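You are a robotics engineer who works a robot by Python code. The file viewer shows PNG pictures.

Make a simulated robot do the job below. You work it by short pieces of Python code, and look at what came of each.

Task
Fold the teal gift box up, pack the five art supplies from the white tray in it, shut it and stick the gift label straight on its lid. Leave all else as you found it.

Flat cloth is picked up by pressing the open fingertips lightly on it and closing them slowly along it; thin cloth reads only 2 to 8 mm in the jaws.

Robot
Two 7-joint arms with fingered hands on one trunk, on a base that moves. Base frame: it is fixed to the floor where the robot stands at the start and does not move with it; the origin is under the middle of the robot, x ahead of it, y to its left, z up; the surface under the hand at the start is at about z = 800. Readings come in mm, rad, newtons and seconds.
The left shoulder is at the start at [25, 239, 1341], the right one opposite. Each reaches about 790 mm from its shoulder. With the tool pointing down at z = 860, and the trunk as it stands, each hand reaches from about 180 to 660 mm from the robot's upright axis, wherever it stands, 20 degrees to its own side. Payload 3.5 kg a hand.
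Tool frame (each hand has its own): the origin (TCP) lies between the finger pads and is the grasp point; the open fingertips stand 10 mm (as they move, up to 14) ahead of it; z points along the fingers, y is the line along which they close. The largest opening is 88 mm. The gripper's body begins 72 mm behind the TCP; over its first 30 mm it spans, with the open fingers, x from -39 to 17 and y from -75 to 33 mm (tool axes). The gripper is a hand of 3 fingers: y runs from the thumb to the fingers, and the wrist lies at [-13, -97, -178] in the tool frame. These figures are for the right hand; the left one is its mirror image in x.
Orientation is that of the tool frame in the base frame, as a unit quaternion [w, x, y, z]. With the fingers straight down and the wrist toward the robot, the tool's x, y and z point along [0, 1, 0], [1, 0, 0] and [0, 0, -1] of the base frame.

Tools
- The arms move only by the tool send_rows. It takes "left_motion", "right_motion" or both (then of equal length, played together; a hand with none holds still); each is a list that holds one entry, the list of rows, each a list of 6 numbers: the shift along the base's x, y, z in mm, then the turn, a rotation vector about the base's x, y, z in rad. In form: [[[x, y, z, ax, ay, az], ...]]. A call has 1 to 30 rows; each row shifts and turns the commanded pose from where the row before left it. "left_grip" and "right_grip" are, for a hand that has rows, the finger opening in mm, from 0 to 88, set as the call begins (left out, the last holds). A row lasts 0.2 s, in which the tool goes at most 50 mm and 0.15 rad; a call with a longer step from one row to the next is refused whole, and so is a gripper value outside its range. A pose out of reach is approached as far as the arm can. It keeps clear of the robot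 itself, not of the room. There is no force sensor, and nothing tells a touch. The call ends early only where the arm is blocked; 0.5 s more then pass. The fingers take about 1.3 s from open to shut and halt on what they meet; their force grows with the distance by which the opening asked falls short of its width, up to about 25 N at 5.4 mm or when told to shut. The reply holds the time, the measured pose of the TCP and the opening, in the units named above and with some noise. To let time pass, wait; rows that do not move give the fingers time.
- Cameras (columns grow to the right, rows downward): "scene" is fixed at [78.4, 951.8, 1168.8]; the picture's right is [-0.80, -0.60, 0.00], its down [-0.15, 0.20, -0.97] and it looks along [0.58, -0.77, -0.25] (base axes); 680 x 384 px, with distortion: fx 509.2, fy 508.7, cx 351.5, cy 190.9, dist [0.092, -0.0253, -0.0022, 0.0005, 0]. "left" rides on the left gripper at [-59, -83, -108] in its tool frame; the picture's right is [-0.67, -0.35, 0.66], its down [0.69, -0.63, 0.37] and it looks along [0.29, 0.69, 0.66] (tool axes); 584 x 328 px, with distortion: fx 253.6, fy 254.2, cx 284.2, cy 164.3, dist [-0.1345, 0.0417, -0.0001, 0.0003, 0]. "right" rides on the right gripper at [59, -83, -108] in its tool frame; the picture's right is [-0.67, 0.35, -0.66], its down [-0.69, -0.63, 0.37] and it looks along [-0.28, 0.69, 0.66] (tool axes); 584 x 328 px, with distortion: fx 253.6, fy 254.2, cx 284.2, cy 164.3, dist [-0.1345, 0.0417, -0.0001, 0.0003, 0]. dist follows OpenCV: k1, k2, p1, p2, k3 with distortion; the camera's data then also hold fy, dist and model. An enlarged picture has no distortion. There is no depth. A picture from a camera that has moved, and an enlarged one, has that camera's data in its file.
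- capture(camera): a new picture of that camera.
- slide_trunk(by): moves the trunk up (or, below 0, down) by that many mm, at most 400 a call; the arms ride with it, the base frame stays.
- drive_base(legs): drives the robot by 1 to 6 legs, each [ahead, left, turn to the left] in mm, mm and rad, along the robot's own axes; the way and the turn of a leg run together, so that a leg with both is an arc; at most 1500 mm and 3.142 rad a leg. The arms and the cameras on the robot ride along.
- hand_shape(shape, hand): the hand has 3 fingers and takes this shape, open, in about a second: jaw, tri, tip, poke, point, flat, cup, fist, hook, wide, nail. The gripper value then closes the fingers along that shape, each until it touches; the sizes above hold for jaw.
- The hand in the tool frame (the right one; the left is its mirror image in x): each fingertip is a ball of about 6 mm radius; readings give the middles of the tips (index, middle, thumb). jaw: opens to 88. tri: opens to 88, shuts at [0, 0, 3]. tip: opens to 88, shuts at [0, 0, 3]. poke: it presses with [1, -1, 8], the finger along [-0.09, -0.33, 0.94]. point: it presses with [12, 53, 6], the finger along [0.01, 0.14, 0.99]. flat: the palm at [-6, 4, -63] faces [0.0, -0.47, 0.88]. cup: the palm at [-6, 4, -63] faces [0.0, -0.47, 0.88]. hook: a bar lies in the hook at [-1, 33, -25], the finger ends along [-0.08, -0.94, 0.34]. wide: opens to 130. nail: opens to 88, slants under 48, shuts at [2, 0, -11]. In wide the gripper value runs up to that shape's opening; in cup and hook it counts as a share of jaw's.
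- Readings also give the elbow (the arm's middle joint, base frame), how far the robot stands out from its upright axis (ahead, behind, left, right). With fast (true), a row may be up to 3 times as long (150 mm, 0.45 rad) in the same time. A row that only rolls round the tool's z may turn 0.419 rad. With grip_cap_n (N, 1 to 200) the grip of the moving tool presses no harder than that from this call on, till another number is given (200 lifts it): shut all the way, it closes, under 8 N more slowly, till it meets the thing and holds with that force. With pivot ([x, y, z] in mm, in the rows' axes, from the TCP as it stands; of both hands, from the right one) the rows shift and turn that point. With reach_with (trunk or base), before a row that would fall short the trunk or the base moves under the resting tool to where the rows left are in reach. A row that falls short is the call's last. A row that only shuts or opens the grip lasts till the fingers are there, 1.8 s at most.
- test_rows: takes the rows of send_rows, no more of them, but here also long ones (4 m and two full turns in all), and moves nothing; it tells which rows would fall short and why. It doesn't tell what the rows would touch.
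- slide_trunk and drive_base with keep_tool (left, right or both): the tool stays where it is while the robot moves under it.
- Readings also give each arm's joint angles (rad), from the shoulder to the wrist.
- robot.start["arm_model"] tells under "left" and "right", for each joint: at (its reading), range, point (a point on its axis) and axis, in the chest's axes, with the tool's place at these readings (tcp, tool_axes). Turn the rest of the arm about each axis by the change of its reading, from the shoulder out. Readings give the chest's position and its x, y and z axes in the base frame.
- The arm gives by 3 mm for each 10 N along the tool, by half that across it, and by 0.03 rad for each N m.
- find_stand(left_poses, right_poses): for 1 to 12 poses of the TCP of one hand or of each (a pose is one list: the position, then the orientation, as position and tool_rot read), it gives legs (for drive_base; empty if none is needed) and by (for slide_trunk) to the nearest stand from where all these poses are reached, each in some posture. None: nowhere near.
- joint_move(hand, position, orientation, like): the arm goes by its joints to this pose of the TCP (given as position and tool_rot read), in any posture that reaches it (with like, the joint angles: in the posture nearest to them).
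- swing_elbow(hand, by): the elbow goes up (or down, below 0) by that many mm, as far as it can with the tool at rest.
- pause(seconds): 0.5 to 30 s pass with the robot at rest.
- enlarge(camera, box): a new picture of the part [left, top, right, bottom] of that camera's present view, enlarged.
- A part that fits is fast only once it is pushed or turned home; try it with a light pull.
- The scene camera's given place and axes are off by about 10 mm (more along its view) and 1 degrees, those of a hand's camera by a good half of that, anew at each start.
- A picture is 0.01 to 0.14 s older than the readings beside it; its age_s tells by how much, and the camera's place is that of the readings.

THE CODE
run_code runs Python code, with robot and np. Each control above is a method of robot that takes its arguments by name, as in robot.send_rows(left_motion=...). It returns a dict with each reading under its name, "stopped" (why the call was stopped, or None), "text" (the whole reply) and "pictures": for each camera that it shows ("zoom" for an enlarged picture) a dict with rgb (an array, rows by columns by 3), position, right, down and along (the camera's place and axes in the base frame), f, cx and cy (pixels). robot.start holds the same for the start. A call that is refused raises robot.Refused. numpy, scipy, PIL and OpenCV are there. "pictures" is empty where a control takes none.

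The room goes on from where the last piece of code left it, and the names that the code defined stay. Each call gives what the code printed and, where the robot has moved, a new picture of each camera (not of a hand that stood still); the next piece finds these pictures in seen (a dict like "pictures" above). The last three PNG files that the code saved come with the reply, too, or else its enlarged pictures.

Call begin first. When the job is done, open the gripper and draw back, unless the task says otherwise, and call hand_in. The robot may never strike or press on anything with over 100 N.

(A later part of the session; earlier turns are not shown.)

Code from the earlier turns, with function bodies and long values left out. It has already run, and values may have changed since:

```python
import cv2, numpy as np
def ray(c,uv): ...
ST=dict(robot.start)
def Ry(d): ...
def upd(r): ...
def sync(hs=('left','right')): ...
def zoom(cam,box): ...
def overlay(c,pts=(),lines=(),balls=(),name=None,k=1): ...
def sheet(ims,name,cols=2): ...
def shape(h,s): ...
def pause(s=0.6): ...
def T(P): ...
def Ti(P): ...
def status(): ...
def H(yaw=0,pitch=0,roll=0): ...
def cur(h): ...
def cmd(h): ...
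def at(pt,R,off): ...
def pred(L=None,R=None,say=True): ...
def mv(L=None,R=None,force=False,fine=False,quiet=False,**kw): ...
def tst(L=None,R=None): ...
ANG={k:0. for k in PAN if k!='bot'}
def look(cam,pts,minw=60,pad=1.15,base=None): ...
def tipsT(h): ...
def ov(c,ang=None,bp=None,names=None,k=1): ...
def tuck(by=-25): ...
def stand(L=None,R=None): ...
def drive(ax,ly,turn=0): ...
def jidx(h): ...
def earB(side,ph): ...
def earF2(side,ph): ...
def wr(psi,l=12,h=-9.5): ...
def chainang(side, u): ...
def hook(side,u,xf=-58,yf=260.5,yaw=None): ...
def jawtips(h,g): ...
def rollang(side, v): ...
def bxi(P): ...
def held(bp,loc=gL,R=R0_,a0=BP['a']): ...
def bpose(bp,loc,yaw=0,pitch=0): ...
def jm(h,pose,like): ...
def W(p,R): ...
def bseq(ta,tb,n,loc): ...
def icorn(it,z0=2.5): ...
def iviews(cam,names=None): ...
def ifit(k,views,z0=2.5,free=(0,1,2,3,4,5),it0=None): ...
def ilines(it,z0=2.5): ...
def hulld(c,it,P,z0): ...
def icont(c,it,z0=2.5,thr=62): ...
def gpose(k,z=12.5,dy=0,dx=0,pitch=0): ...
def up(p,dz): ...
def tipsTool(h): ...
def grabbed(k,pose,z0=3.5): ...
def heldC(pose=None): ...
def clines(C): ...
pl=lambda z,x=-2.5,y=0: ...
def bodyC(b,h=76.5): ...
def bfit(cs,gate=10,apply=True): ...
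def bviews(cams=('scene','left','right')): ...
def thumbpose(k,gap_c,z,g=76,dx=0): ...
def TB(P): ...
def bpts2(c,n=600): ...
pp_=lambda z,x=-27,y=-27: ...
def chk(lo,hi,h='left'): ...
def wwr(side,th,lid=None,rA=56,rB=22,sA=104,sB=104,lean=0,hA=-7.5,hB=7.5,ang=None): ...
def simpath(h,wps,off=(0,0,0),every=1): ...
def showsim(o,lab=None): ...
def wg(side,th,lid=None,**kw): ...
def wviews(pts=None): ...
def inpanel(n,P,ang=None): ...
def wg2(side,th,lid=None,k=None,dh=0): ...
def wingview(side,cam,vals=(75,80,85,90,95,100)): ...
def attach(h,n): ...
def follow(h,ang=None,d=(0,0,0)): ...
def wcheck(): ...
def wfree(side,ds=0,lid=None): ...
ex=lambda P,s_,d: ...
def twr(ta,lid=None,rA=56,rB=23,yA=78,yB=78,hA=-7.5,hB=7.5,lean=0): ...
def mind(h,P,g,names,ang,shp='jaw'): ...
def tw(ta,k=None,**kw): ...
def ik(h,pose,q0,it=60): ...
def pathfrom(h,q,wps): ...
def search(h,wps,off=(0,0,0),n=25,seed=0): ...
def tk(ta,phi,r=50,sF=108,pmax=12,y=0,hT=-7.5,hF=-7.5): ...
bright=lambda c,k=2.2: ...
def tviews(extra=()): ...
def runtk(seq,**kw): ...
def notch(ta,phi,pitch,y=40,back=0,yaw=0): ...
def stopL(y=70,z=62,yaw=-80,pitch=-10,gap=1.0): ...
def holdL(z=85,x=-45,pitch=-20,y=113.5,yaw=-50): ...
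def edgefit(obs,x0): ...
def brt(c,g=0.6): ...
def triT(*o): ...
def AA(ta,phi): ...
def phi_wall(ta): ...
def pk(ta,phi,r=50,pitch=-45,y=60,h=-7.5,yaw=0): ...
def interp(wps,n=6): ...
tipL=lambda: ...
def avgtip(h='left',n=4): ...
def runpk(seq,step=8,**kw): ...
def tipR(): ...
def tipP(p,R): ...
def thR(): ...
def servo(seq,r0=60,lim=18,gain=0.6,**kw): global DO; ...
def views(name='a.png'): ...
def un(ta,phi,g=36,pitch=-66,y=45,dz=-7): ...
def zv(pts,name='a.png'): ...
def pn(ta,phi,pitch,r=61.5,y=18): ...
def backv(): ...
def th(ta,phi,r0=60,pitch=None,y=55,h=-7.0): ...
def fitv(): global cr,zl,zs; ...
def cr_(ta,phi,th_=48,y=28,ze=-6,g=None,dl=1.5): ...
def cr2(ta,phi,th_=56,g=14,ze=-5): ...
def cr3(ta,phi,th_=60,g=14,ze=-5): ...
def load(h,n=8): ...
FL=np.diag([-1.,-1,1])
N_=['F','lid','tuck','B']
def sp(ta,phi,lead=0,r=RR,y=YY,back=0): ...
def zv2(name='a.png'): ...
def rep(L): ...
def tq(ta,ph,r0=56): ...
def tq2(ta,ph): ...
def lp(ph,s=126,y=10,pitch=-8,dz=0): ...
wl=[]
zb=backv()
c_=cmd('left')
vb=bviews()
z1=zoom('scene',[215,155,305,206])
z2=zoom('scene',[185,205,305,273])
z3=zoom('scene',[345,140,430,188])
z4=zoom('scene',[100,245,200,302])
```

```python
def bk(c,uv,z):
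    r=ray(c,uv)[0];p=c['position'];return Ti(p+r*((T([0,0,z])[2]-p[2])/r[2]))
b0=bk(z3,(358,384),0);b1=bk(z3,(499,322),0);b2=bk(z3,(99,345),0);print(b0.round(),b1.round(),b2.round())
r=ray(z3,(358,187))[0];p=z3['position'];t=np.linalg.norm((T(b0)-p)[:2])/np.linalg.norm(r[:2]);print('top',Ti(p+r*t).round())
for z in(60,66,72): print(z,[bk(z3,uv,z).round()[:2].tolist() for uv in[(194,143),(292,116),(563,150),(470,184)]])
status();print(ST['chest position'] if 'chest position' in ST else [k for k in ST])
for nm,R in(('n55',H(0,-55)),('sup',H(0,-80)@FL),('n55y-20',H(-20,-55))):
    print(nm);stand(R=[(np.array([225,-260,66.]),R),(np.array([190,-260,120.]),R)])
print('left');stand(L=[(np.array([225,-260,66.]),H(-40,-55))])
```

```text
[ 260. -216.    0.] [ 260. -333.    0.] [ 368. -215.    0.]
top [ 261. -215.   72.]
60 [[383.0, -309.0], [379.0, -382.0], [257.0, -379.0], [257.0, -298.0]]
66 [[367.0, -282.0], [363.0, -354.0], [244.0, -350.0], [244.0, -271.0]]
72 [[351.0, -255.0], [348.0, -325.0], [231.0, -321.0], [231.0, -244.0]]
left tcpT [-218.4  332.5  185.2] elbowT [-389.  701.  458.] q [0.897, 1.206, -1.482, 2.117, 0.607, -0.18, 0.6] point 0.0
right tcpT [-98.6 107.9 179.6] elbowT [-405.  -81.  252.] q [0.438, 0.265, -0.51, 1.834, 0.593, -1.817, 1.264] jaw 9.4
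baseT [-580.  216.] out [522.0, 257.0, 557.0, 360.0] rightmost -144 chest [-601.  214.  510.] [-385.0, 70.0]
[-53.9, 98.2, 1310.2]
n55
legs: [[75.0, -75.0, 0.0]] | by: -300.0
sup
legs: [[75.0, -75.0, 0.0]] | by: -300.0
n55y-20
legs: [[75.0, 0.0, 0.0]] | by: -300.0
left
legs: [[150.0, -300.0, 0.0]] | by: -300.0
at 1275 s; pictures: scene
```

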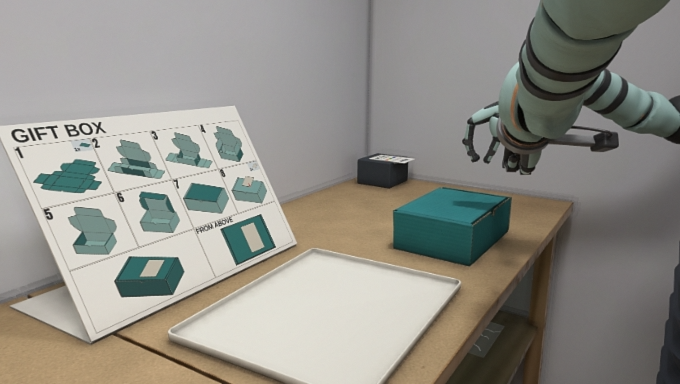

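```python
shape('left','jaw')
wl=[(np.array([-170,400,270.]),H(-25,-35))];wr=[(np.array([-160,40,270.]),H(10,-45))]
pred(wl,wr)
mv(L=wl,R=wr,rg=30,lg=20,step=25)
upd(robot.swing_elbow(hand='left',by=-150));sync();status()
```

```text
pred left elbow end [-511.  711.  356.] min y 710.0 min z 356.0 q [ 0.13  1.07 -0.55  2.36  0.23 -0.76  1.17] short 0.0 
pred right elbow end [-538. -215.  276.] min y -215.0 min z 250.0 q [ 0.01  0.73 -0.56  2.34 -0.23 -0.95  1.31] short 0.0 
left [-171.4  401.   269.4] err [-1.4  1.  -0.6] [-0.2  0.3  0.1] w 20.2 elb [-510.  708.  356.]
right [-158.4   41.2  269.6] err [ 1.6  1.2 -0.4] [0.2 0.1 0.1] w 28.7 elb [-537. -218.  277.]
left tcpT [-170.5  399.4  271.5] elbowT [-575.  498.  213.] q [-0.108, 0.152, 0.031, 2.34, 0.939, -1.203, -0.007] jaw 20.2
right tcpT [-159.4   38.   269.8] elbowT [-537. -218.  277.] q [0.016, 0.738, -0.564, 2.344, -0.227, -0.963, 1.321] jaw 28.7
baseT [-580.  216.] out [449.0, 257.0, 338.0, 507.0] rightmost -291 chest [-603.  212.  511.] [-385.0, 70.0]
at 1279 s; pictures: scene, right, left
```

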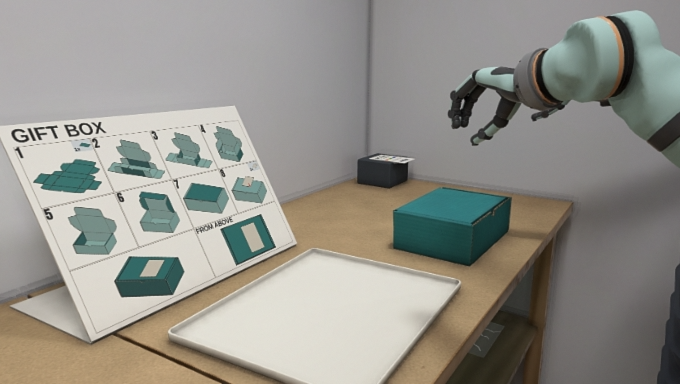

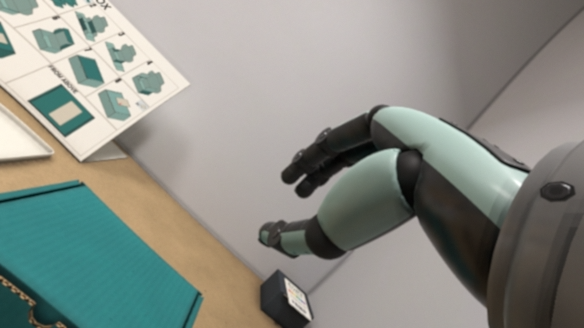

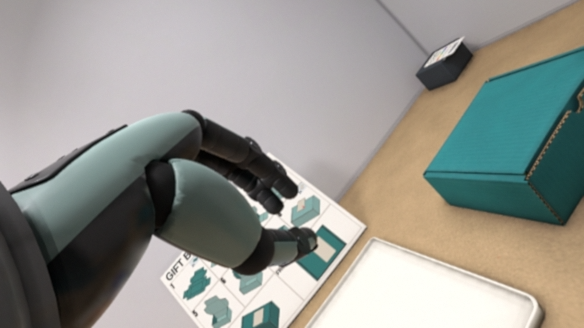

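```python
tuck(-150)
drive(0,145)
wl=[(np.array([-40,545,260.]),H(-25,-35))];wr=[(np.array([-30,170,260.]),H(10,-45))]
mv(L=wl,R=wr,step=30)
r=upd(robot.slide_trunk(by=-100,keep_tool='both'));sync();print(r.get('stopped'));status();print(ST['chest axes'])
```

```text
tuck [-537. -218.  277.] -> [-607.  -48.  211.]
left [-38.3 544.1 259.4] err [ 1.7 -0.9 -0.6] [ 0.3 -0.2  0. ] w 20.2 elb [-459.  659.  233.]
right [-28.5 168.  259.8] err [ 1.5 -2.  -0.2] [0.1 0.  0.1] w 28.7 elb [-481.   53.  225.]
None
left tcpT [-39.3 545.3 260.7] elbowT [-398.  676.  152.] q [0.457, 0.297, 0.077, 2.094, 0.99, -1.414, 0.29] jaw 20.2
right tcpT [-28.8 169.3 261. ] elbowT [-426.   44.  134.] q [0.351, 0.274, -0.059, 2.157, 0.445, -1.115, 0.497] jaw 28.7
baseT [-578.  357.] out [579.0, 258.0, 377.0, 371.0] rightmost -14 chest [-582.  357.  410.] [-285.0, 170.0]
[[0.991, 0.1072, -0.08], [-0.1075, 0.9942, -0.0001], [0.0795, 0.0087, 0.9968]]
at 1287 s; pictures: scene, right, left
```

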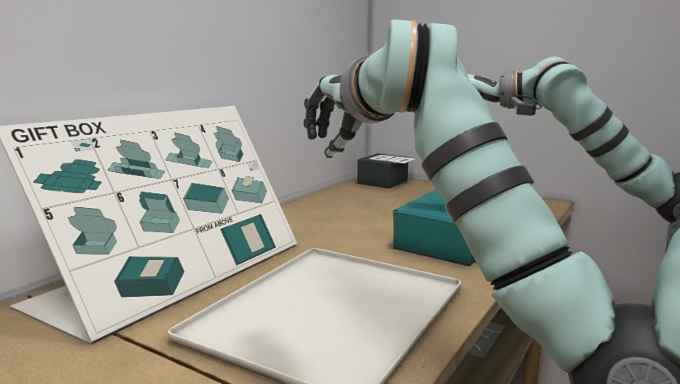

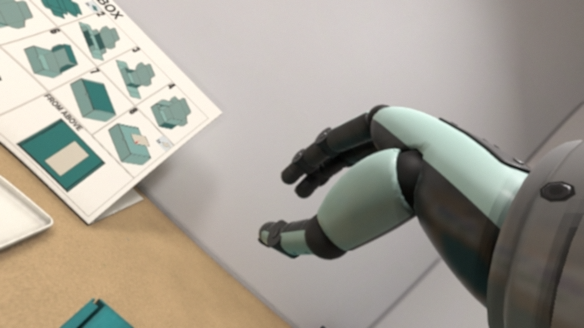

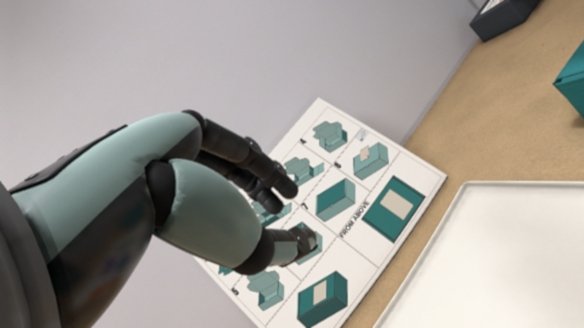

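```python
G_=(np.array([238,-270,75.]),H(0,-60))
for bx_,by_,dz in[(-500,90,0),(-500,90,-50),(-500,90,-100),(-510,110,-100),(-520,90,-100),(-520,90,-150)]:
    off=(bx_+578-0.2*dz,by_-357,dz)
    c_=cur('right');st=(c_[0]+np.array([off[0],off[1],0]),c_[1])
    for yaw in(0,-15):
        R_=H(yaw,-60);wl=[st,(np.array([120,-240,170.]),R_),(G_[0]-R_[:,2]*40,R_),(G_[0],R_)]
        o=simpath('right',wl,off=off);print((bx_,by_,dz),yaw,'q',o[-1][0].round(2),'elb',o[-1][1].round(),'ymin',round(min(a[2] for a in o)),'zmin',round(min(a[3] for a in o[1:])),'short',round(o[-1][4],1))
```

```text
(-500, 90, 0) 0 q [ 0.95  0.4  -0.16  0.11 -0.03  0.82  0.11] elb [-198. -212.  259.] ymin -252 zmin 134 short 14.0
(-500, 90, 0) -15 q [ 0.98  0.23  0.9   0.17 -0.64  0.75 -0.26] elb [-199. -190.  249.] ymin -219 zmin 121 short 4.7
(-500, 90, -50) 0 q [ 0.71  0.45 -0.1   0.75  0.15  0.36  0.15] elb [-241. -248.  159.] ymin -263 zmin 91 short 0.0
(-500, 90, -50) -15 q [ 0.79  0.04  0.72  0.84 -0.71  0.3   0.21] elb [-231. -147.  145.] ymin -219 zmin 75 short 0.0
(-500, 90, -100) 0 q [ 0.62  0.49 -0.05  1.05  0.3   0.1   0.13] elb [-253. -265.   99.] ymin -272 zmin 46 short 0.0
(-500, 90, -100) -15 q [ 0.69  0.08  0.48  1.12 -0.68  0.01  0.52] elb [-241. -159.   77.] ymin -223 zmin 32 short 0.0
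(-510, 110, -100) 0 q [ 0.68  0.56 -0.15  0.93  0.4   0.19  0.1 ] elb [-251. -259.  118.] ymin -268 zmin 53 short 0.0
(-510, 110, -100) -15 q [ 0.73  0.14  0.5   1.02 -0.58  0.05  0.42] elb [-240. -154.   88.] ymin -208 zmin 37 short 0.0
(-520, 90, -100) 0 q [ 0.71  0.5  -0.1   0.9   0.29  0.18  0.13] elb [-251. -261.  116.] ymin -270 zmin 52 short 0.0
(-520, 90, -100) -15 q [ 0.79  0.07  0.6   0.98 -0.76  0.1   0.46] elb [-239. -152.   97.] ymin -222 zmin 38 short 0.0
(-520, 90, -150) 0 q [ 0.67  0.51 -0.02  1.13  0.44 -0.05  0.08] elb [-253. -270.   61.] ymin -274 zmin 10 short 0.0
(-520, 90, -150) -15 q [ 0.71  0.19  0.32  1.19 -0.58 -0.2   0.68] elb [-243. -185.   37.] ymin -228 zmin 1 short 0.0
at 1287 s; pictures: none, as the robot has not moved
```

```python
r=upd(robot.slide_trunk(by=-45,keep_tool='both'));sync();print(r.get('stopped'))
mv(L=(np.array([-110,560,240.]),H(-25,-35)),R=(np.array([-60,150,230.]),H(-5,-50)),step=25)
status()
drive(0,-245);status()
drive(72,0);status()
```

```text
None
left [-109.9  559.3  239.8] err [ 0.1 -0.7 -0.2] [-0.2 -0.   0.2] w 20.2 elb [-425.  705.   93.]
right [-59.2 149.7 230.1] err [ 0.8 -0.3  0.1] [ 0.1 -0.2 -0.2] w 28.7 elb [-449.   73.   68.]
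left tcpT [-109.9  559.3  239.8] elbowT [-425.  705.   93.] q [0.37, 0.38, 0.162, 2.423, 1.147, -1.625, 0.511] jaw 20.2
right tcpT [-59.2 149.7 230.1] elbowT [-449.   73.   68.] q [0.286, 0.188, -0.148, 2.346, 0.002, -1.218, 0.744] jaw 28.7
baseT [-578.  357.] out [543.0, 258.0, 411.0, 344.0] rightmost 13 chest [-570.  358.  362.] [-240.0, 215.0]
left tcpT [-107.7  311.3  240.2] elbowT [-422.  456.   98.] q [0.37, 0.38, 0.161, 2.423, 1.148, -1.627, 0.513] jaw 20.2
right tcpT [-58.3 -96.1 229. ] elbowT [-447. -173.   69.] q [0.284, 0.187, -0.15, 2.346, 0.002, -1.216, 0.744] jaw 28.7
baseT [-579.  111.] out [544.0, 258.0, 410.0, 345.0] rightmost -234 chest [-569.  111.  362.] [-240.0, 215.0]
left tcpT [-34.8 312.8 240.1] elbowT [-349.  460.   97.] q [0.37, 0.382, 0.162, 2.424, 1.148, -1.628, 0.515] jaw 20.2
right tcpT [ 13.6 -95.  229.7] elbowT [-375. -174.   71.] q [0.284, 0.187, -0.15, 2.347, 0.002, -1.218, 0.744] jaw 28.7
baseT [-505.  110.] out [544.0, 250.0, 411.0, 344.0] rightmost -234 chest [-493.  112.  363.] [-240.0, 215.0]
at 1293 s; pictures: scene, right, left
```

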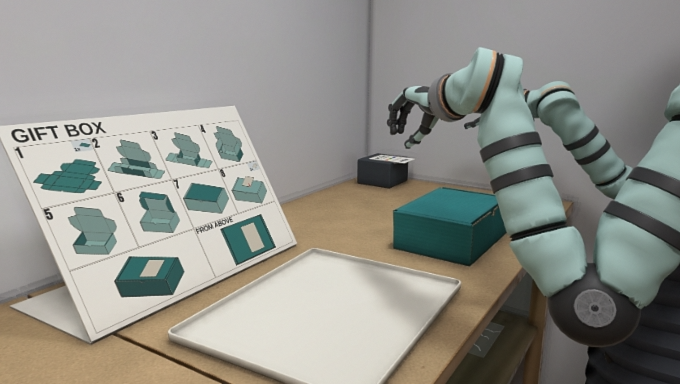

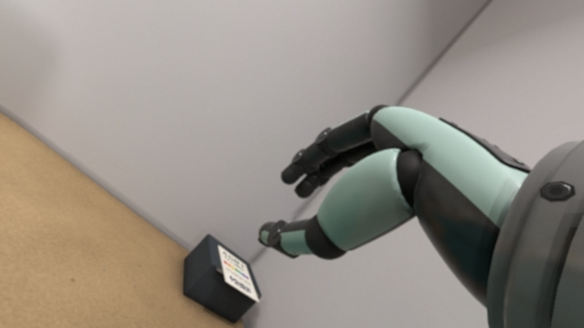

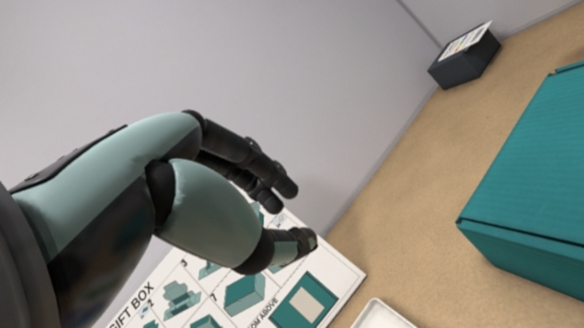

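```python
LC=[np.array([343,-241,75.]),np.array([340,-311,75.]),np.array([224,-306,75.]),np.array([224,-230,75.])]
wl=[(np.array([130,-215,200.]),H(-15,-50)),(np.array([215,-262,175.]),H(-15,-45))]
showsim(simpath('right',wl));tst(R=wl)
mv(R=wl[0],step=25);v1=look('right',LC,pad=1.6)
mv(R=wl[1],step=20);v2=look('right',LC,pad=1.5);v3=look('scene',LC,pad=1.5,minw=70);v4=look('left',LC,pad=1.6,minw=80)
sheet([overlay(c,lines=[T(np.array(LC+LC[:1]))]) for c in(v1,v2,v3,v4)],'a.png')
```

```text
0 q [ 0.47  0.34  0.06  1.84 -0.05 -0.91  0.79] elb [-313. -215.  103.] ymin -215 short 0.0
   1 q [ 0.7   0.46  0.04  1.36  0.01 -0.72  0.76] elb [-251. -234.  153.] ymin -234 short 0.0
pred right elbow end [-251. -234.  153.] min y -234.0 min z 74.0 q [ 0.7   0.46  0.04  1.36  0.01 -0.72  0.76] short 0.0 
every row is in reach
right fingertips at the last pose, as now bent (base frame): [[824.0, -292.0, 987.0], [821.0, -305.0, 988.0], [793.0, -292.0, 958.0]]
right [ 130.6 -214.8  199.9] err [ 0.6  0.2 -0.1] [0.1 0.3 0.1] w 28.7 elb [-318. -220.  106.]
right [ 215.7 -262.1  173.6] err [ 0.7 -0.1 -1.4] [-0.1 -0.2 -0. ] w 28.7 elb [-254. -237.  151.]
at 1297 s; pictures: scene, right, a.png
```

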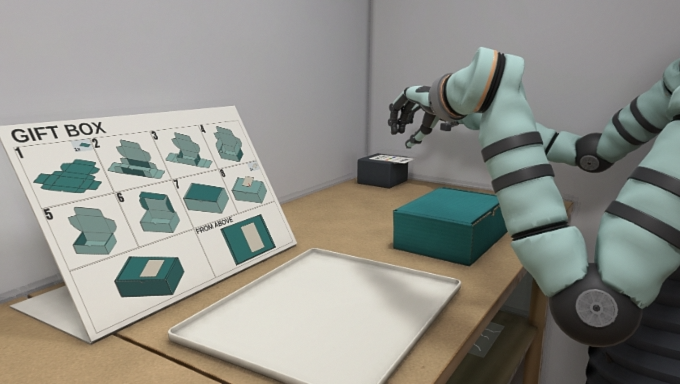

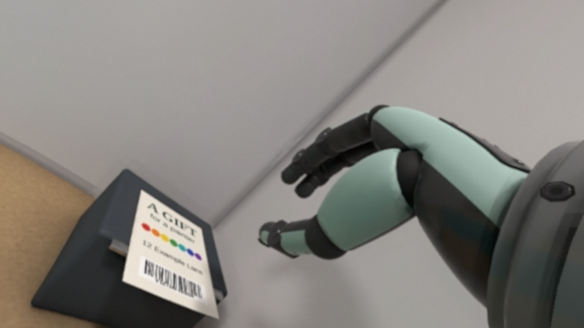

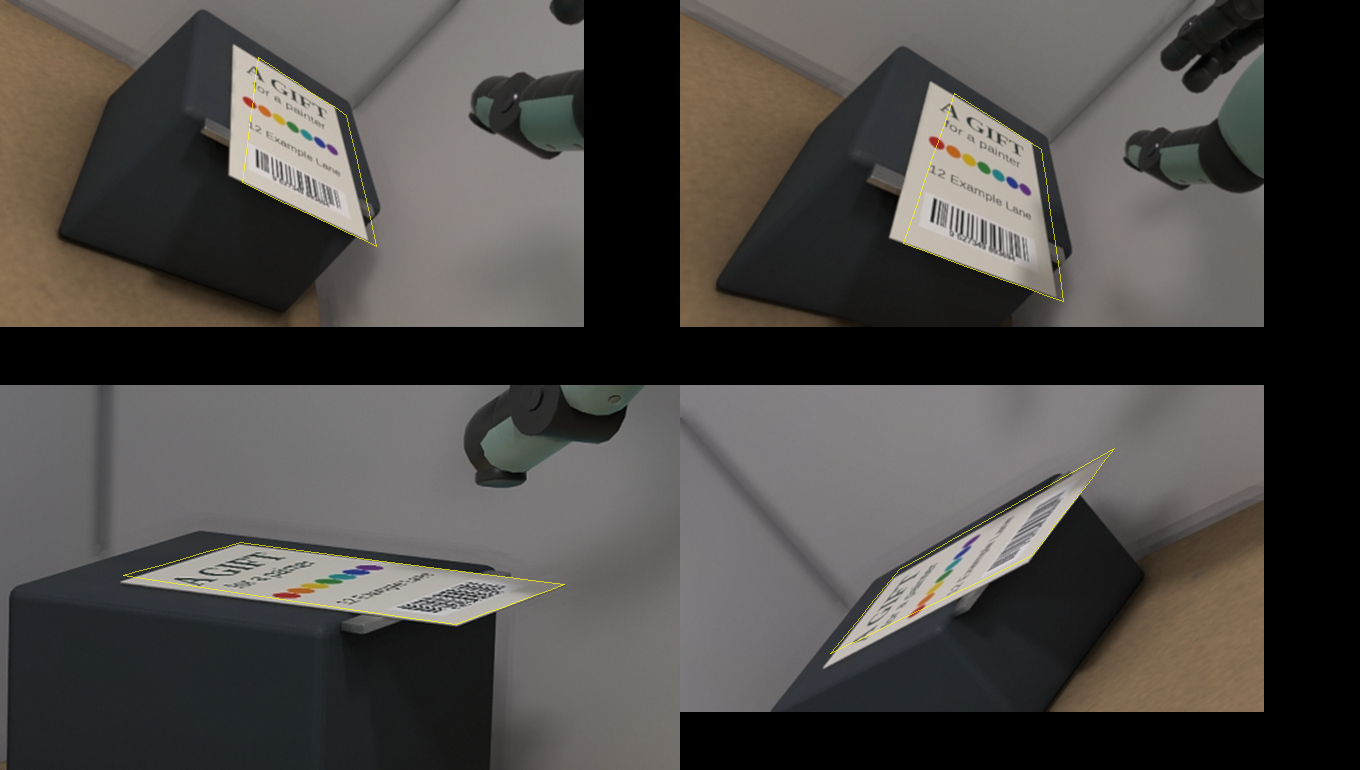

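```python
cl_={'FL':[(v1,(234,44)),(v2,(250,82)),(v3,(120,197)),(v4,(143,283))],
 'FR':[(v1,(336,110)),(v2,(356,145)),(v3,(238,160))],
 'NR':[(v1,(367,240)),(v2,(377,298)),(v3,(565,200)),(v4,(434,65))],
 'NL':[(v1,(229,175)),(v2,(209,236)),(v3,(457,240)),(v4,(348,177))],
 'bar':[(v1,(201,130)),(v2,(187,178)),(v3,(356,238)),(v4,(283,226))]}
Q={}
for k,o in cl_.items():
    Q[k],r=triT(*o);print(k,Q[k].round(1),r,'hand only',triT(*o[:2])[0].round(1))
print(np.linalg.norm(Q['FL']-Q['NL']),np.linalg.norm(Q['FR']-Q['NR']),np.linalg.norm(Q['FL']-Q['FR']),np.linalg.norm(Q['NL']-Q['NR']))
```

```text
FL [ 334.2 -222.6   77.1] [1.0, 0.9, 0.5, 0.7] hand only [ 342.8 -225.    73.8]
FR [ 335.8 -301.4   76.6] [1.4, 1.5, 0.4] hand only [ 362.3 -316.3   65.5]
NR [ 219.9 -297.    77.8] [1.4, 1.3, 0.9, 1.2] hand only [ 220.3 -296.5   78.5]
NL [ 221.  -222.5   77. ] [0.8, 1.2, 1.2, 0.8] hand only [ 226.2 -224.7   74. ]
bar [ 246.9 -210.8   74.7] [0.9, 0.9, 1.6, 1.1] hand only [ 252.6 -213.    70.4]
113.20025533129963 115.93644384392573 78.80706424931209 74.46925899969365
at 1297 s; pictures: none, as the robot has not moved
```

```python
RG=H(-8,-63);GP=np.array([232.5,-260.5,77.2])
def gp(back=0,dz=0,g=24,R_=None):
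    R_=RG if R_ is None else R_
    return at(GP+[-back*np.cos(np.radians(8)),back*np.sin(np.radians(8)),dz],R_,[0,0,2.5])
wl=[(np.array([185,-250,165.]),H(-10,-55)),gp(40,35)]
showsim(simpath('right',wl+[gp(40,0),gp(0,0)]));tst(R=wl+[gp(40,0),gp(0,0)])
mv(L=(np.array([-90,300,215.]),H(-55,-40)),R=wl,step=15)
wp=cur('right')[0]+cur('right')[1]@[-13,-97,-178];print('wrist',wp.round())
pts=[wp+d for d in([0,0,90],[0,0,-120],[120,0,0],[-120,0,0])]
ims=[look('scene',pts),look('left',pts)]
sheet([overlay(brt(c,.75),pts=T(np.array([wp,wp*[1,1,0],wp-[0,0,50]]))) for c in ims],'a.png')
```

```text
0 q [ 0.54  0.43  0.06  1.48 -0.2  -0.44  0.78] elb [-295. -235.  121.] ymin -237 short 0.0
   1 q [ 0.55  0.22  0.31  1.23 -0.61  0.09  0.66] elb [-293. -182.  105.] ymin -221 short 0.0
   2 q [ 0.58  0.15  0.42  1.1  -0.67  0.26  0.53] elb [-287. -164.  105.] ymin -172 short 0.0
   3 q [ 0.76  0.18  0.53  0.8  -0.7   0.4   0.38] elb [-240. -165.  140.] ymin -165 short 0.0
pred right elbow end [-240. -165.  140.] min y -237.0 min z 104.0 q [ 0.76  0.18  0.53  0.8  -0.7   0.4   0.38] short 0.0 FLAG
every row is in reach
right fingertips at the last pose, as now bent (base frame): [[835.0, -286.0, 896.0], [833.0, -300.0, 896.0], [814.0, -290.0, 858.0]]
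left [-90.9 299.  215.4] err [-0.9 -1.   0.4] [-0.2  0.3  0.1] w 20.2 elb [-403.  496.  100.]
right [ 191.  -256.1  112.1] err [ 0.3 -1.5 -1.2] [-0.2  0.1 -0.2] w 28.7 elb [-296. -184.  107.]
wrist [ -11. -240.  107.]
at 1300 s; pictures: scene, right, left, a.png
```

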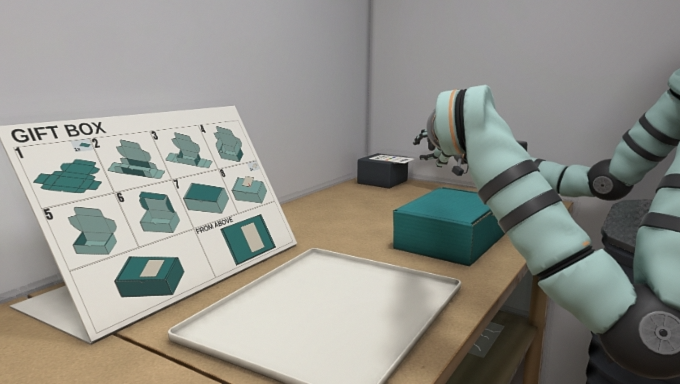

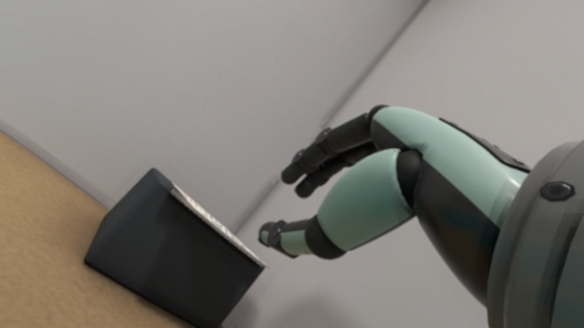

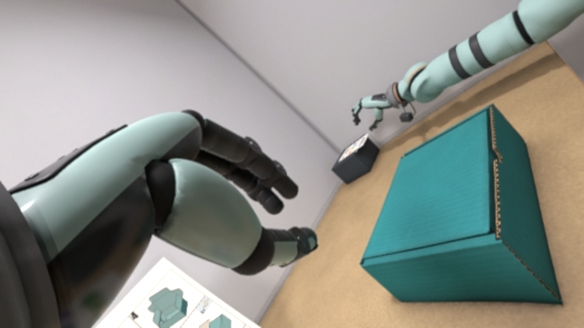

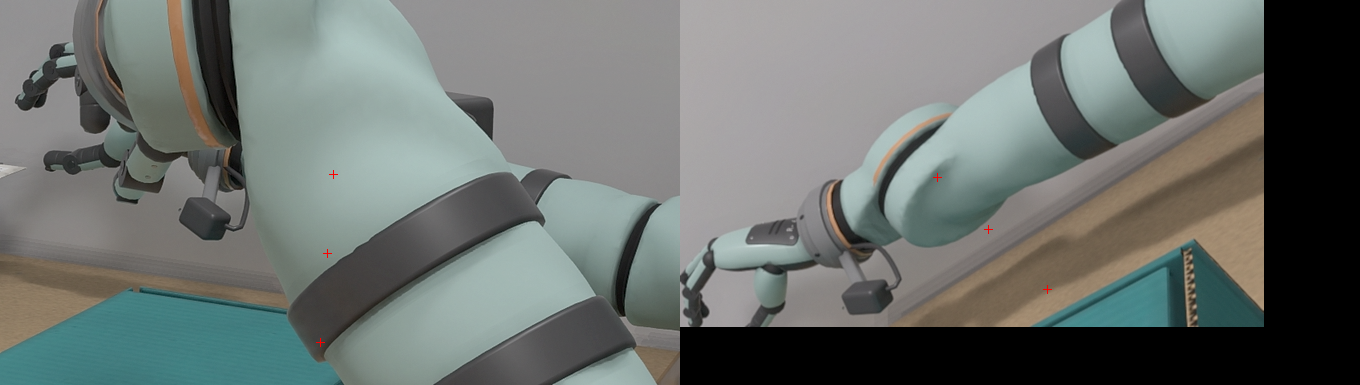

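```python
RG=H(-8,-59)
wl=[gp(42,8),gp(32,1)]
showsim(simpath('right',wl+[gp(0,0)]))
mv(R=wl,rg=24,step=8,fine=True,force=True)
wp=cur('right')[0]+cur('right')[1]@[-13,-97,-178];print('wrist',wp.round(),tipsTool('right'))
LC=[Q[k] for k in('FL','FR','NR','NL')]
def lv(name='a.png',L=None,extra=True):
    L=LC if L is None else L
    tp=np.array(tipsT('right'));pts=list(L)+list(tp)
    ims=[look('scene',pts,pad=1.3,minw=70),look('left',pts,pad=1.3,minw=80),look('right',pts,pad=1.3,minw=150)]
    wp=cur('right')[0]+cur('right')[1]@[-13,-97,-178]
    ims.append(look('left',[wp+d for d in([0,0,90],[0,0,-120],[120,0,0],[-120,0,0])]))
    sheet([overlay(brt(c,.8),lines=[T(np.array(list(L)+list(L[:1])))],balls=T(tp)) for c in ims[:3]]+[overlay(brt(ims[3],.8),pts=T(np.array([wp,wp*[1,1,0]])))],name);return ims
vs=lv()
```

```text
0 q [ 0.54  0.24  0.26  1.2  -0.56  0.05  0.67] elb [-298. -188.  105.] ymin -188 short 0.0
   1 q [ 0.58  0.22  0.31  1.11 -0.59  0.11  0.62] elb [-286. -181.  111.] ymin -181 short 0.0
   2 q [ 0.73  0.22  0.41  0.88 -0.64  0.23  0.52] elb [-248. -175.  137.] ymin -178 short 0.0
right [ 198.3 -256.4   79.5] err [-0.4 -0.7  0. ] [ 0.1  0.2 -0.2] w 23.7 elb [-291. -182.  108.]
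wrist [  -4. -240.   89.] [[  5.1  16.6   3.4]
 [ -8.8  17.4   3.4]
 [  0.1 -18.1   2.5]]
at 1302 s; pictures: scene, right, a.png
```

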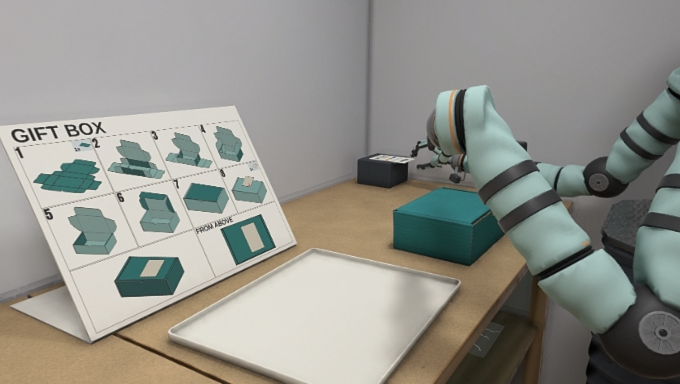

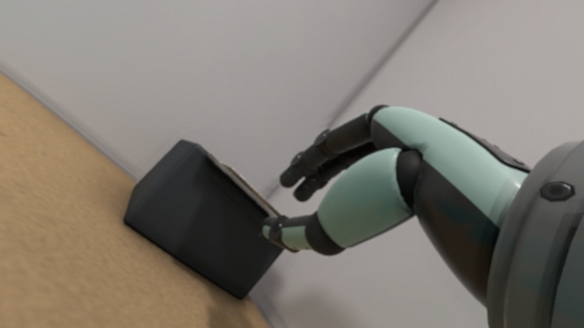

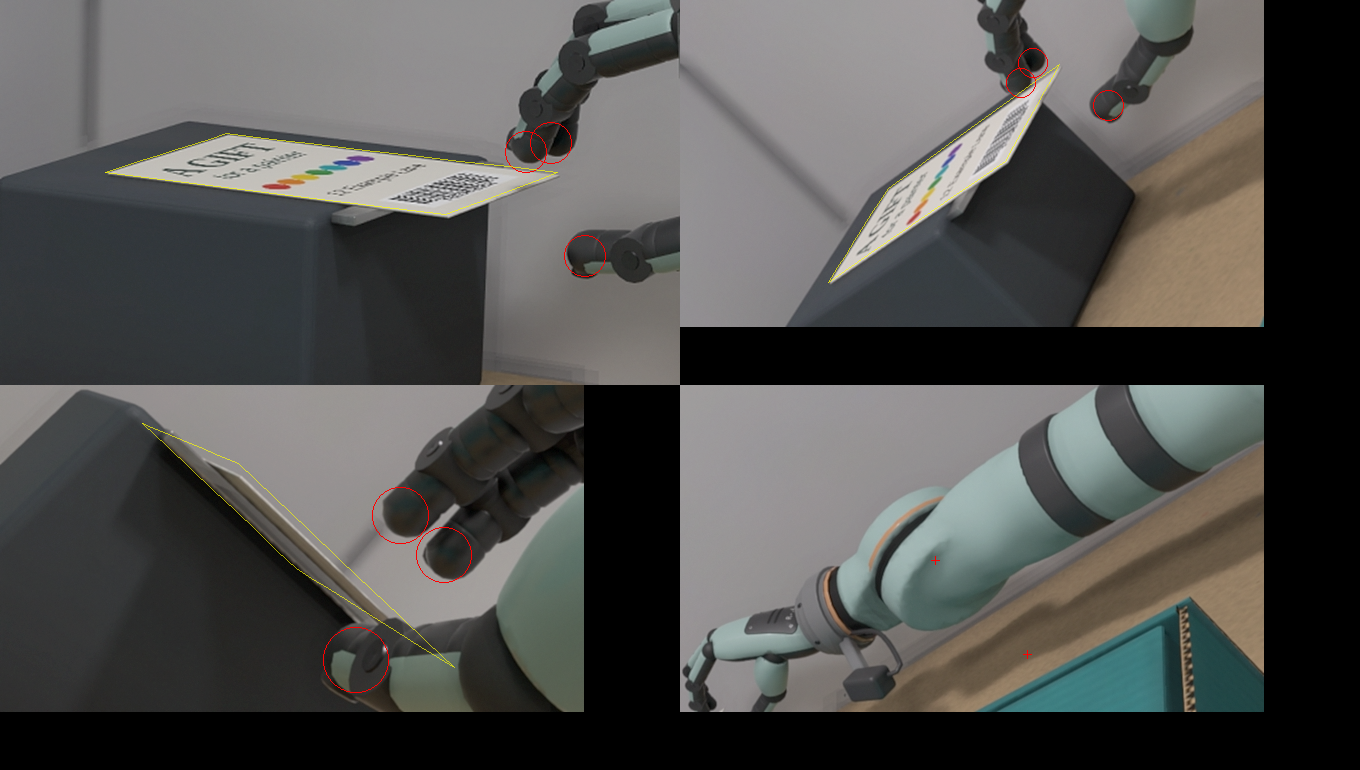

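```python
RG=H(-8,-62);GP=np.array([233.5,-260.5,77.0])
mv(R=[gp(16,0),gp(0,0)],step=5,astep=0.03,fine=True,force=True)
mv(R=cmd('right'),rg=12,force=True,quiet=True);pause(0.5)
print(np.array(tipsT('right')).round(1))
vs=lv()
```

```text
right [ 233.9 -261.5   78.1] err [ 2.6 -1.3 -0.1] [-0.3  0.1  0. ] w 23.7 elb [-245. -170.  140.]
[[ 242.9 -257.    86.2]
 [ 241.5 -271.6   86.6]
 [ 230.8 -261.5   65.9]]
at 1306 s; pictures: scene, right, a.png
```

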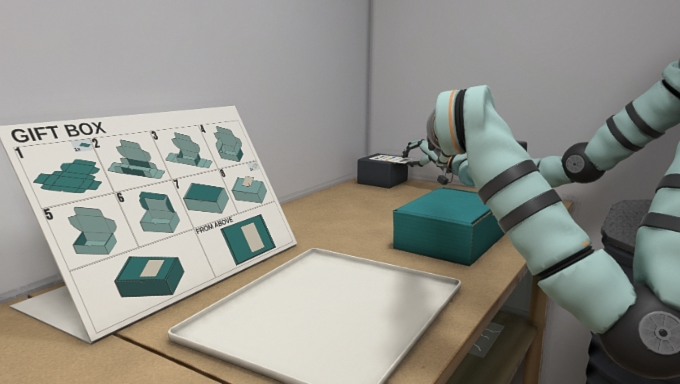

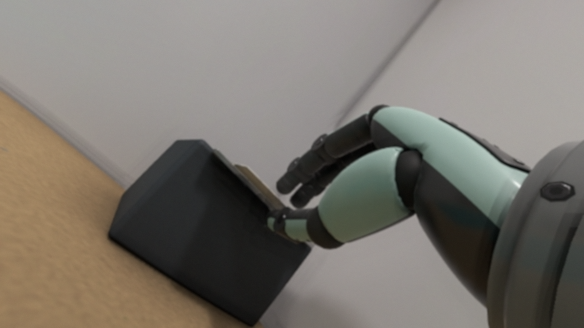

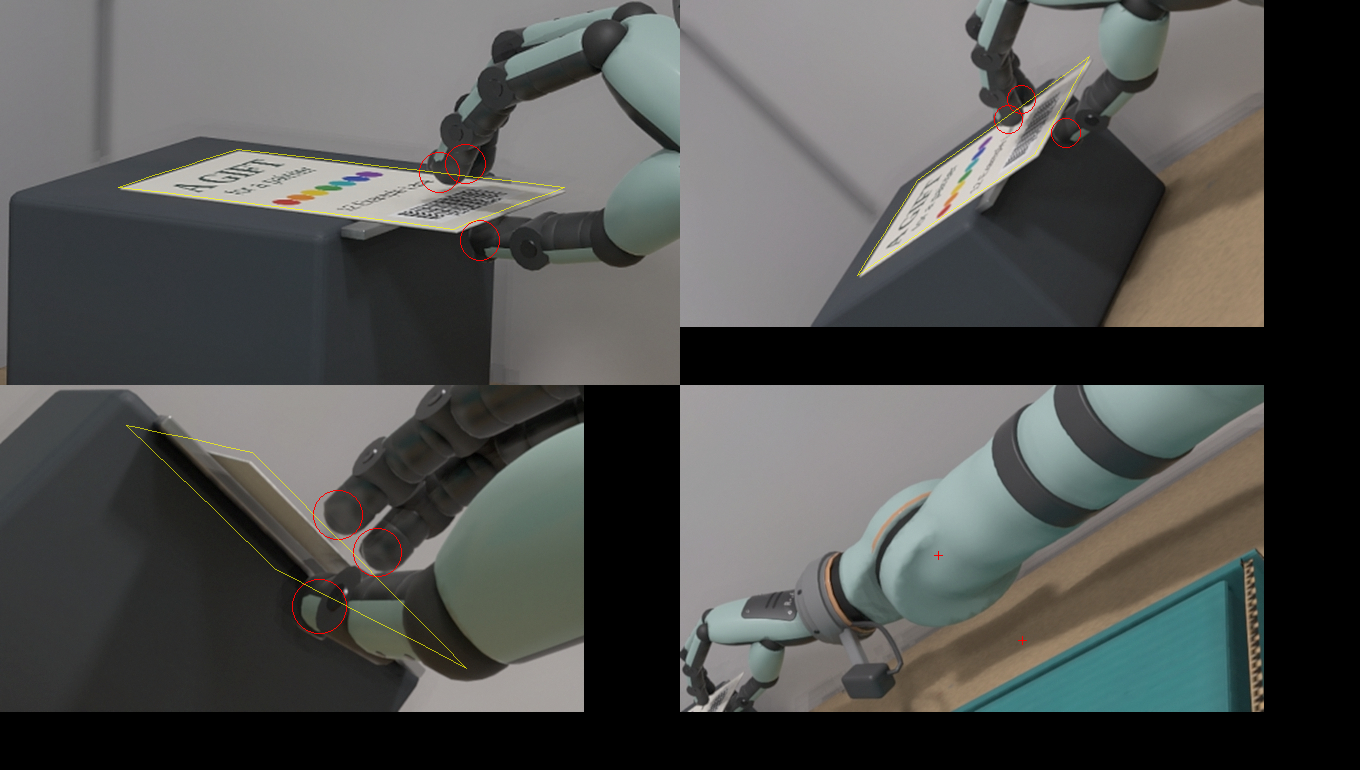

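```python
mv(R=up(cmd('right'),0.5),rg=0,grip_cap_n=8,force=True);pause(1.0)
print(ST['right_gripper_width'],tipsTool('right'))
vs=lv()
```

```text
right [ 231.7 -262.4   80.9] err [ 0.4 -2.2  2.2] [-0.4  0.  -0.3] w 0.4 elb [-245. -170.  140.]
0.2 [[ 5.6  4.2  3.2]
 [-8.8  5.7  3.2]
 [-0.3 -6.3  2. ]]
at 1309 s; pictures: scene, right, a.png
```

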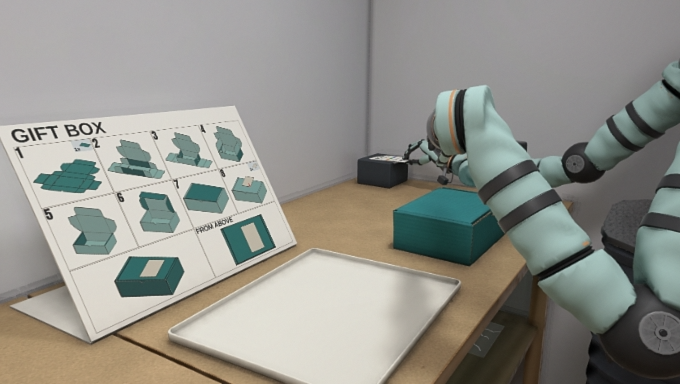

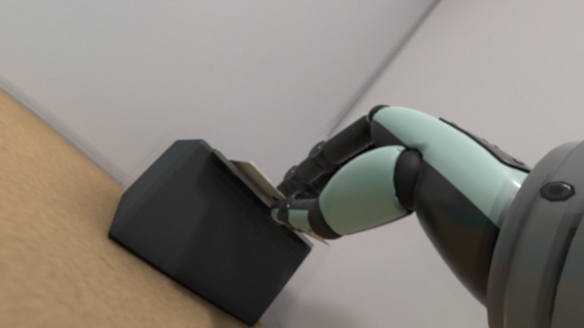

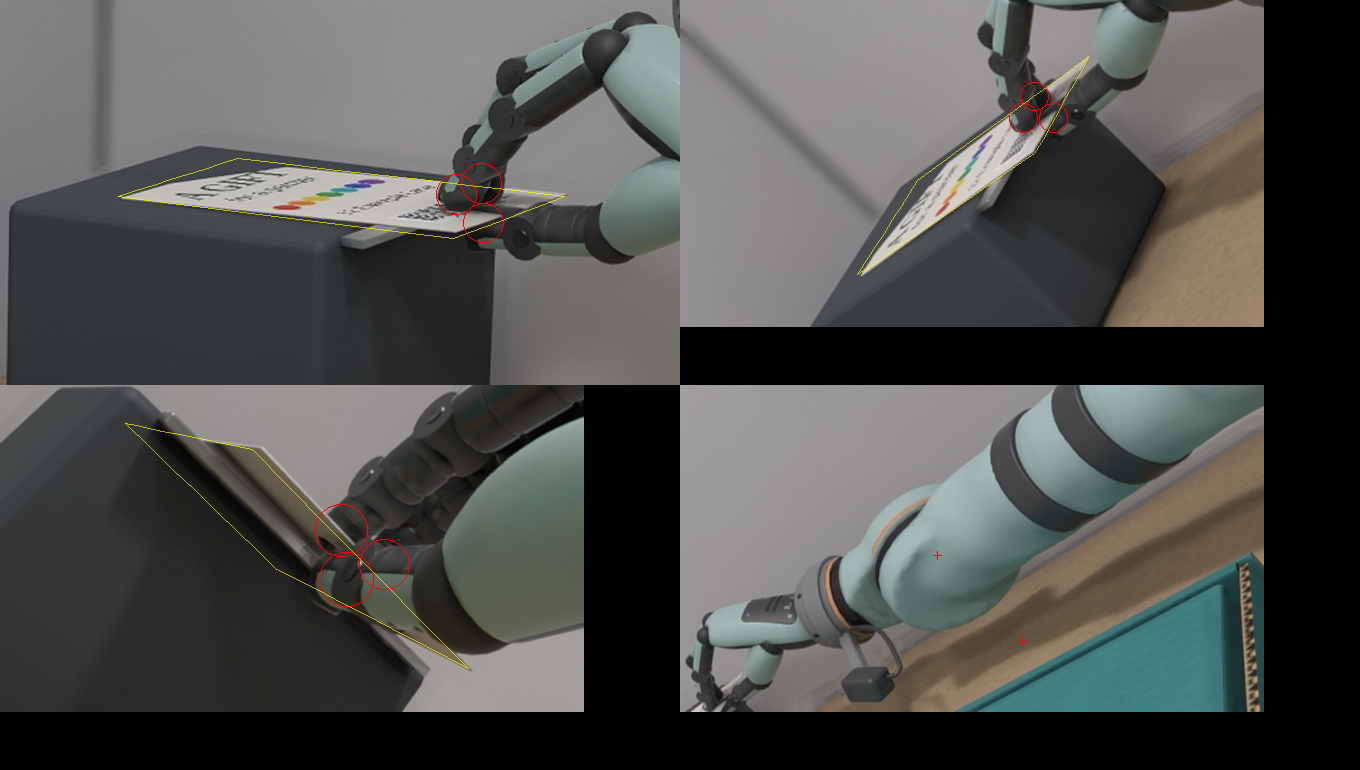

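```python
c_=cmd('right')
mv(R=[(c_[0]+[-1,0,8],c_[1]),(c_[0]+[-6,0,20],c_[1])],step=3,force=True)
print(ST['right_gripper_width'],tipsTool('right'))
vs=lv()
```

```text
right [ 227.3 -262.2  101. ] err [ 2.  -2.   2.3] [-0.3  0.1  0. ] w 0.2 elb [-254. -174.  131.]
0.2 [[ 5.6  4.2  3.2]
 [-8.5  4.9  2.9]
 [ 0.4 -5.   2.1]]
at 1311 s; pictures: scene, right, a.png
```

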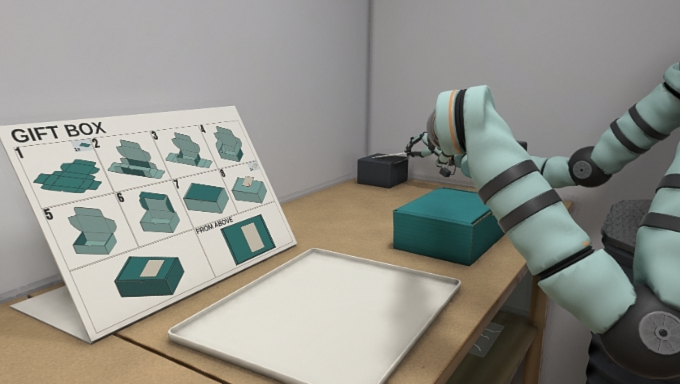

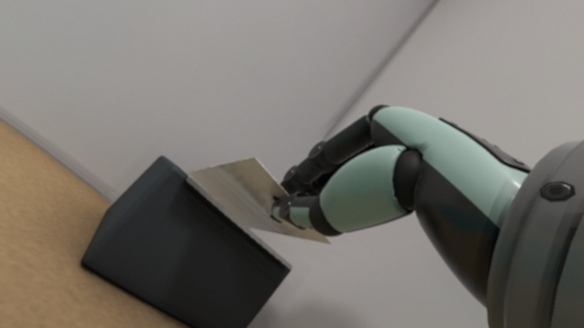

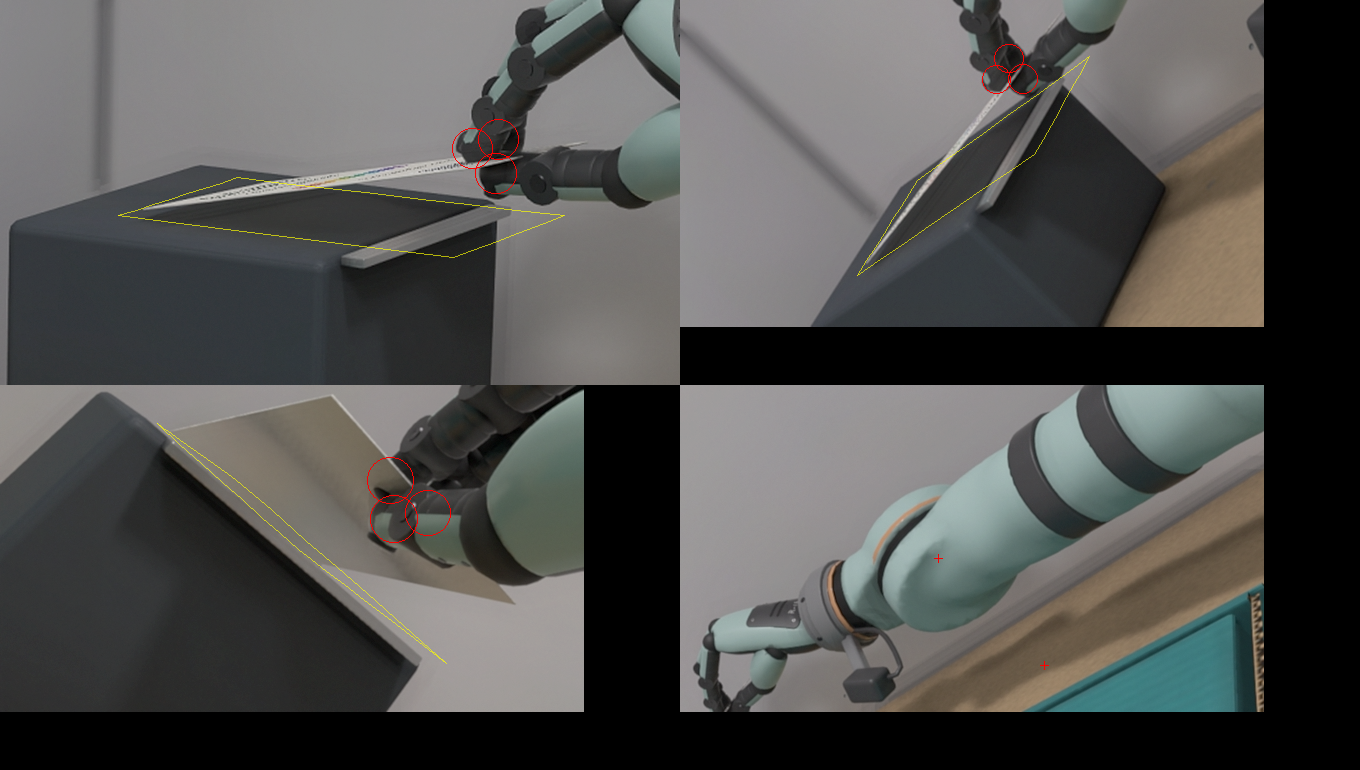

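```python
c_=cmd('right')
mv(R=[(c_[0]+[0,0,25],c_[1]),(c_[0]+[-8,3,65],c_[1])],step=5,force=True,rg=0,grip_cap_n=6)
print(ST['right_gripper_width'],tipsTool('right'))
c_=cur('right');LT=np.array([[38,0,101],[-38,0,101],[-38,0,-14],[38,0,-14.]])@Ry(8).T
Lg=list(LT@c_[1].T+c_[0])
vs=lv(L=Lg)
```

```text
right [ 218.8 -259.2  163.1] err [ 1.5 -2.  -0.6] [-0.3  0.2 -0.1] w 0.2 elb [-268. -209.  128.]
0.2 [[ 5.   5.2  3. ]
 [-8.5  4.9  2.9]
 [ 0.4 -5.   2.1]]
at 1314 s; pictures: scene, right, a.png
```

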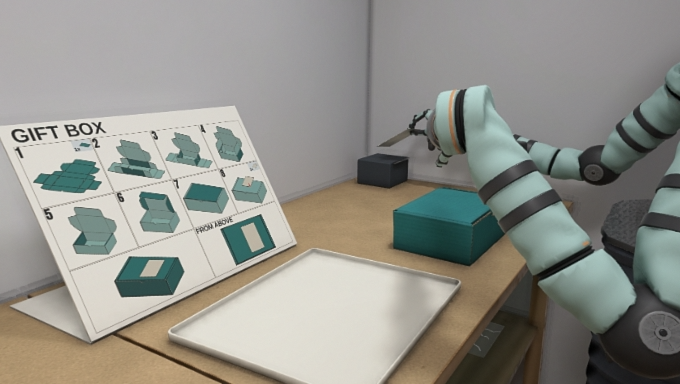

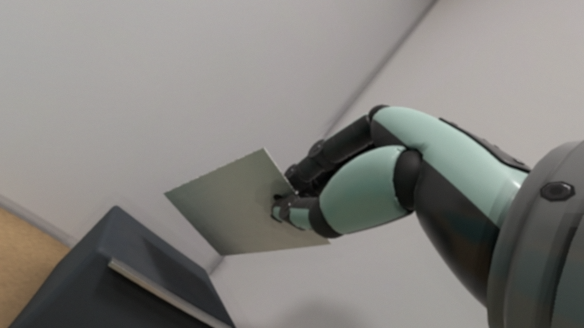

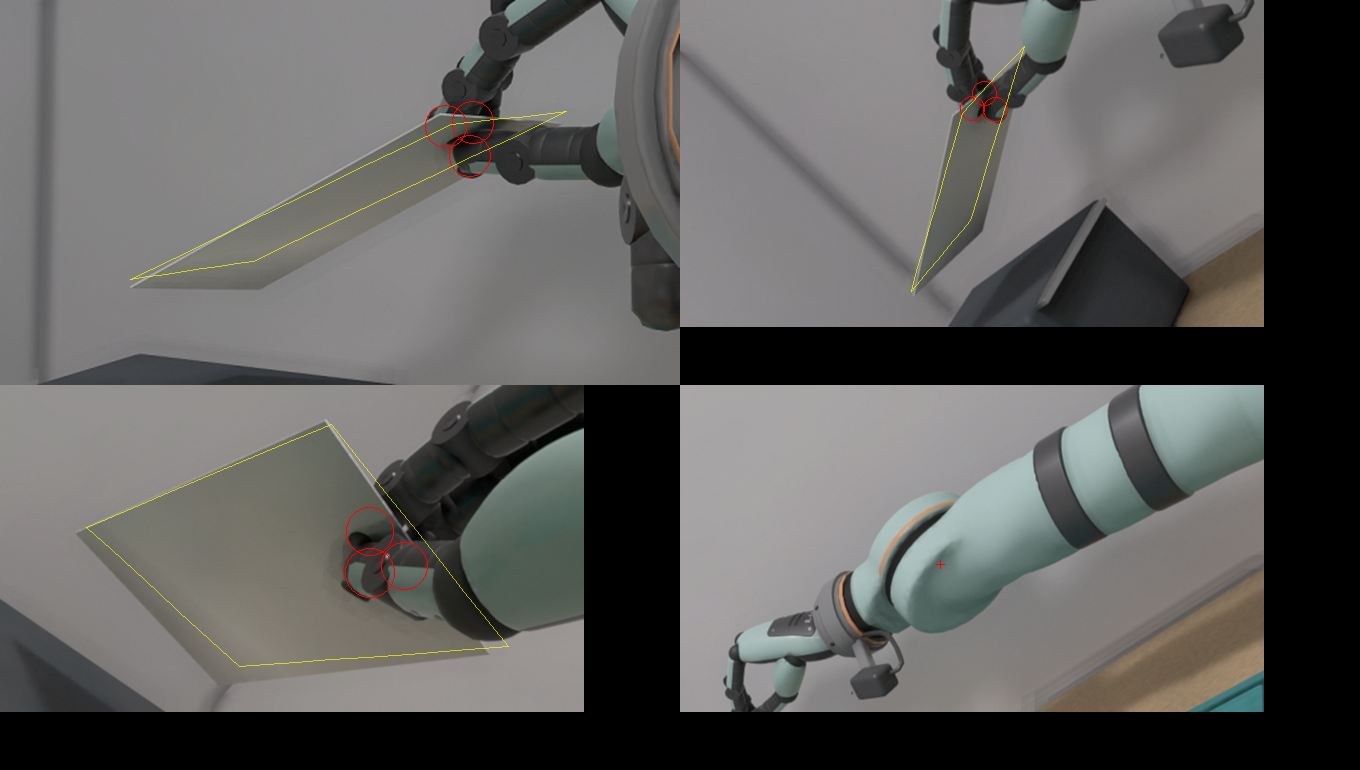

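```python
wl=[(np.array([150,-215,215.]),H(-8,-62)),(np.array([40,-120,235.]),H(-8,-66))]
showsim(simpath('right',wl))
mv(R=wl,step=15,force=True)
drive(-95,0);drive(0,120);status()
print(ST['right_gripper_width'],tipsTool('right'))
```

```text
0 q [ 0.46  0.39  0.05  1.72 -0.23 -0.5   0.8 ] elb [-318. -230.  108.] ymin -230 short 0.0
   1 q [ 0.22  0.14 -0.09  2.19 -0.42 -0.67  0.76] elb [-396. -161.   65.] ymin -221 short 0.0
right [  43.  -122.6  236.8] err [ 3.  -2.6  1.8] [-0.1  0.4 -0.6] w 0.2 elb [-391. -179.   66.]
left tcpT [-186.3  420.8  214.5] elbowT [-500.  613.   96.] q [0.201, 0.478, 0.271, 2.293, 1.836, -1.449, -0.086] jaw 20.2
right tcpT [-53.5  -1.4 236.6] elbowT [-487.  -61.   67.] q [0.227, 0.194, -0.117, 2.185, -0.449, -0.721, 0.862] jaw 0.2
baseT [-597.  225.] out [559.0, 247.0, 451.0, 347.0] rightmost -122 chest [-590.  232.  364.] [-240.0, 215.0]
0.2 [[ 6.6  5.5  2.7]
 [-9.5  2.1  3.4]
 [-0.5 -4.5  1.9]]
at 1321 s; pictures: scene, right, left
```

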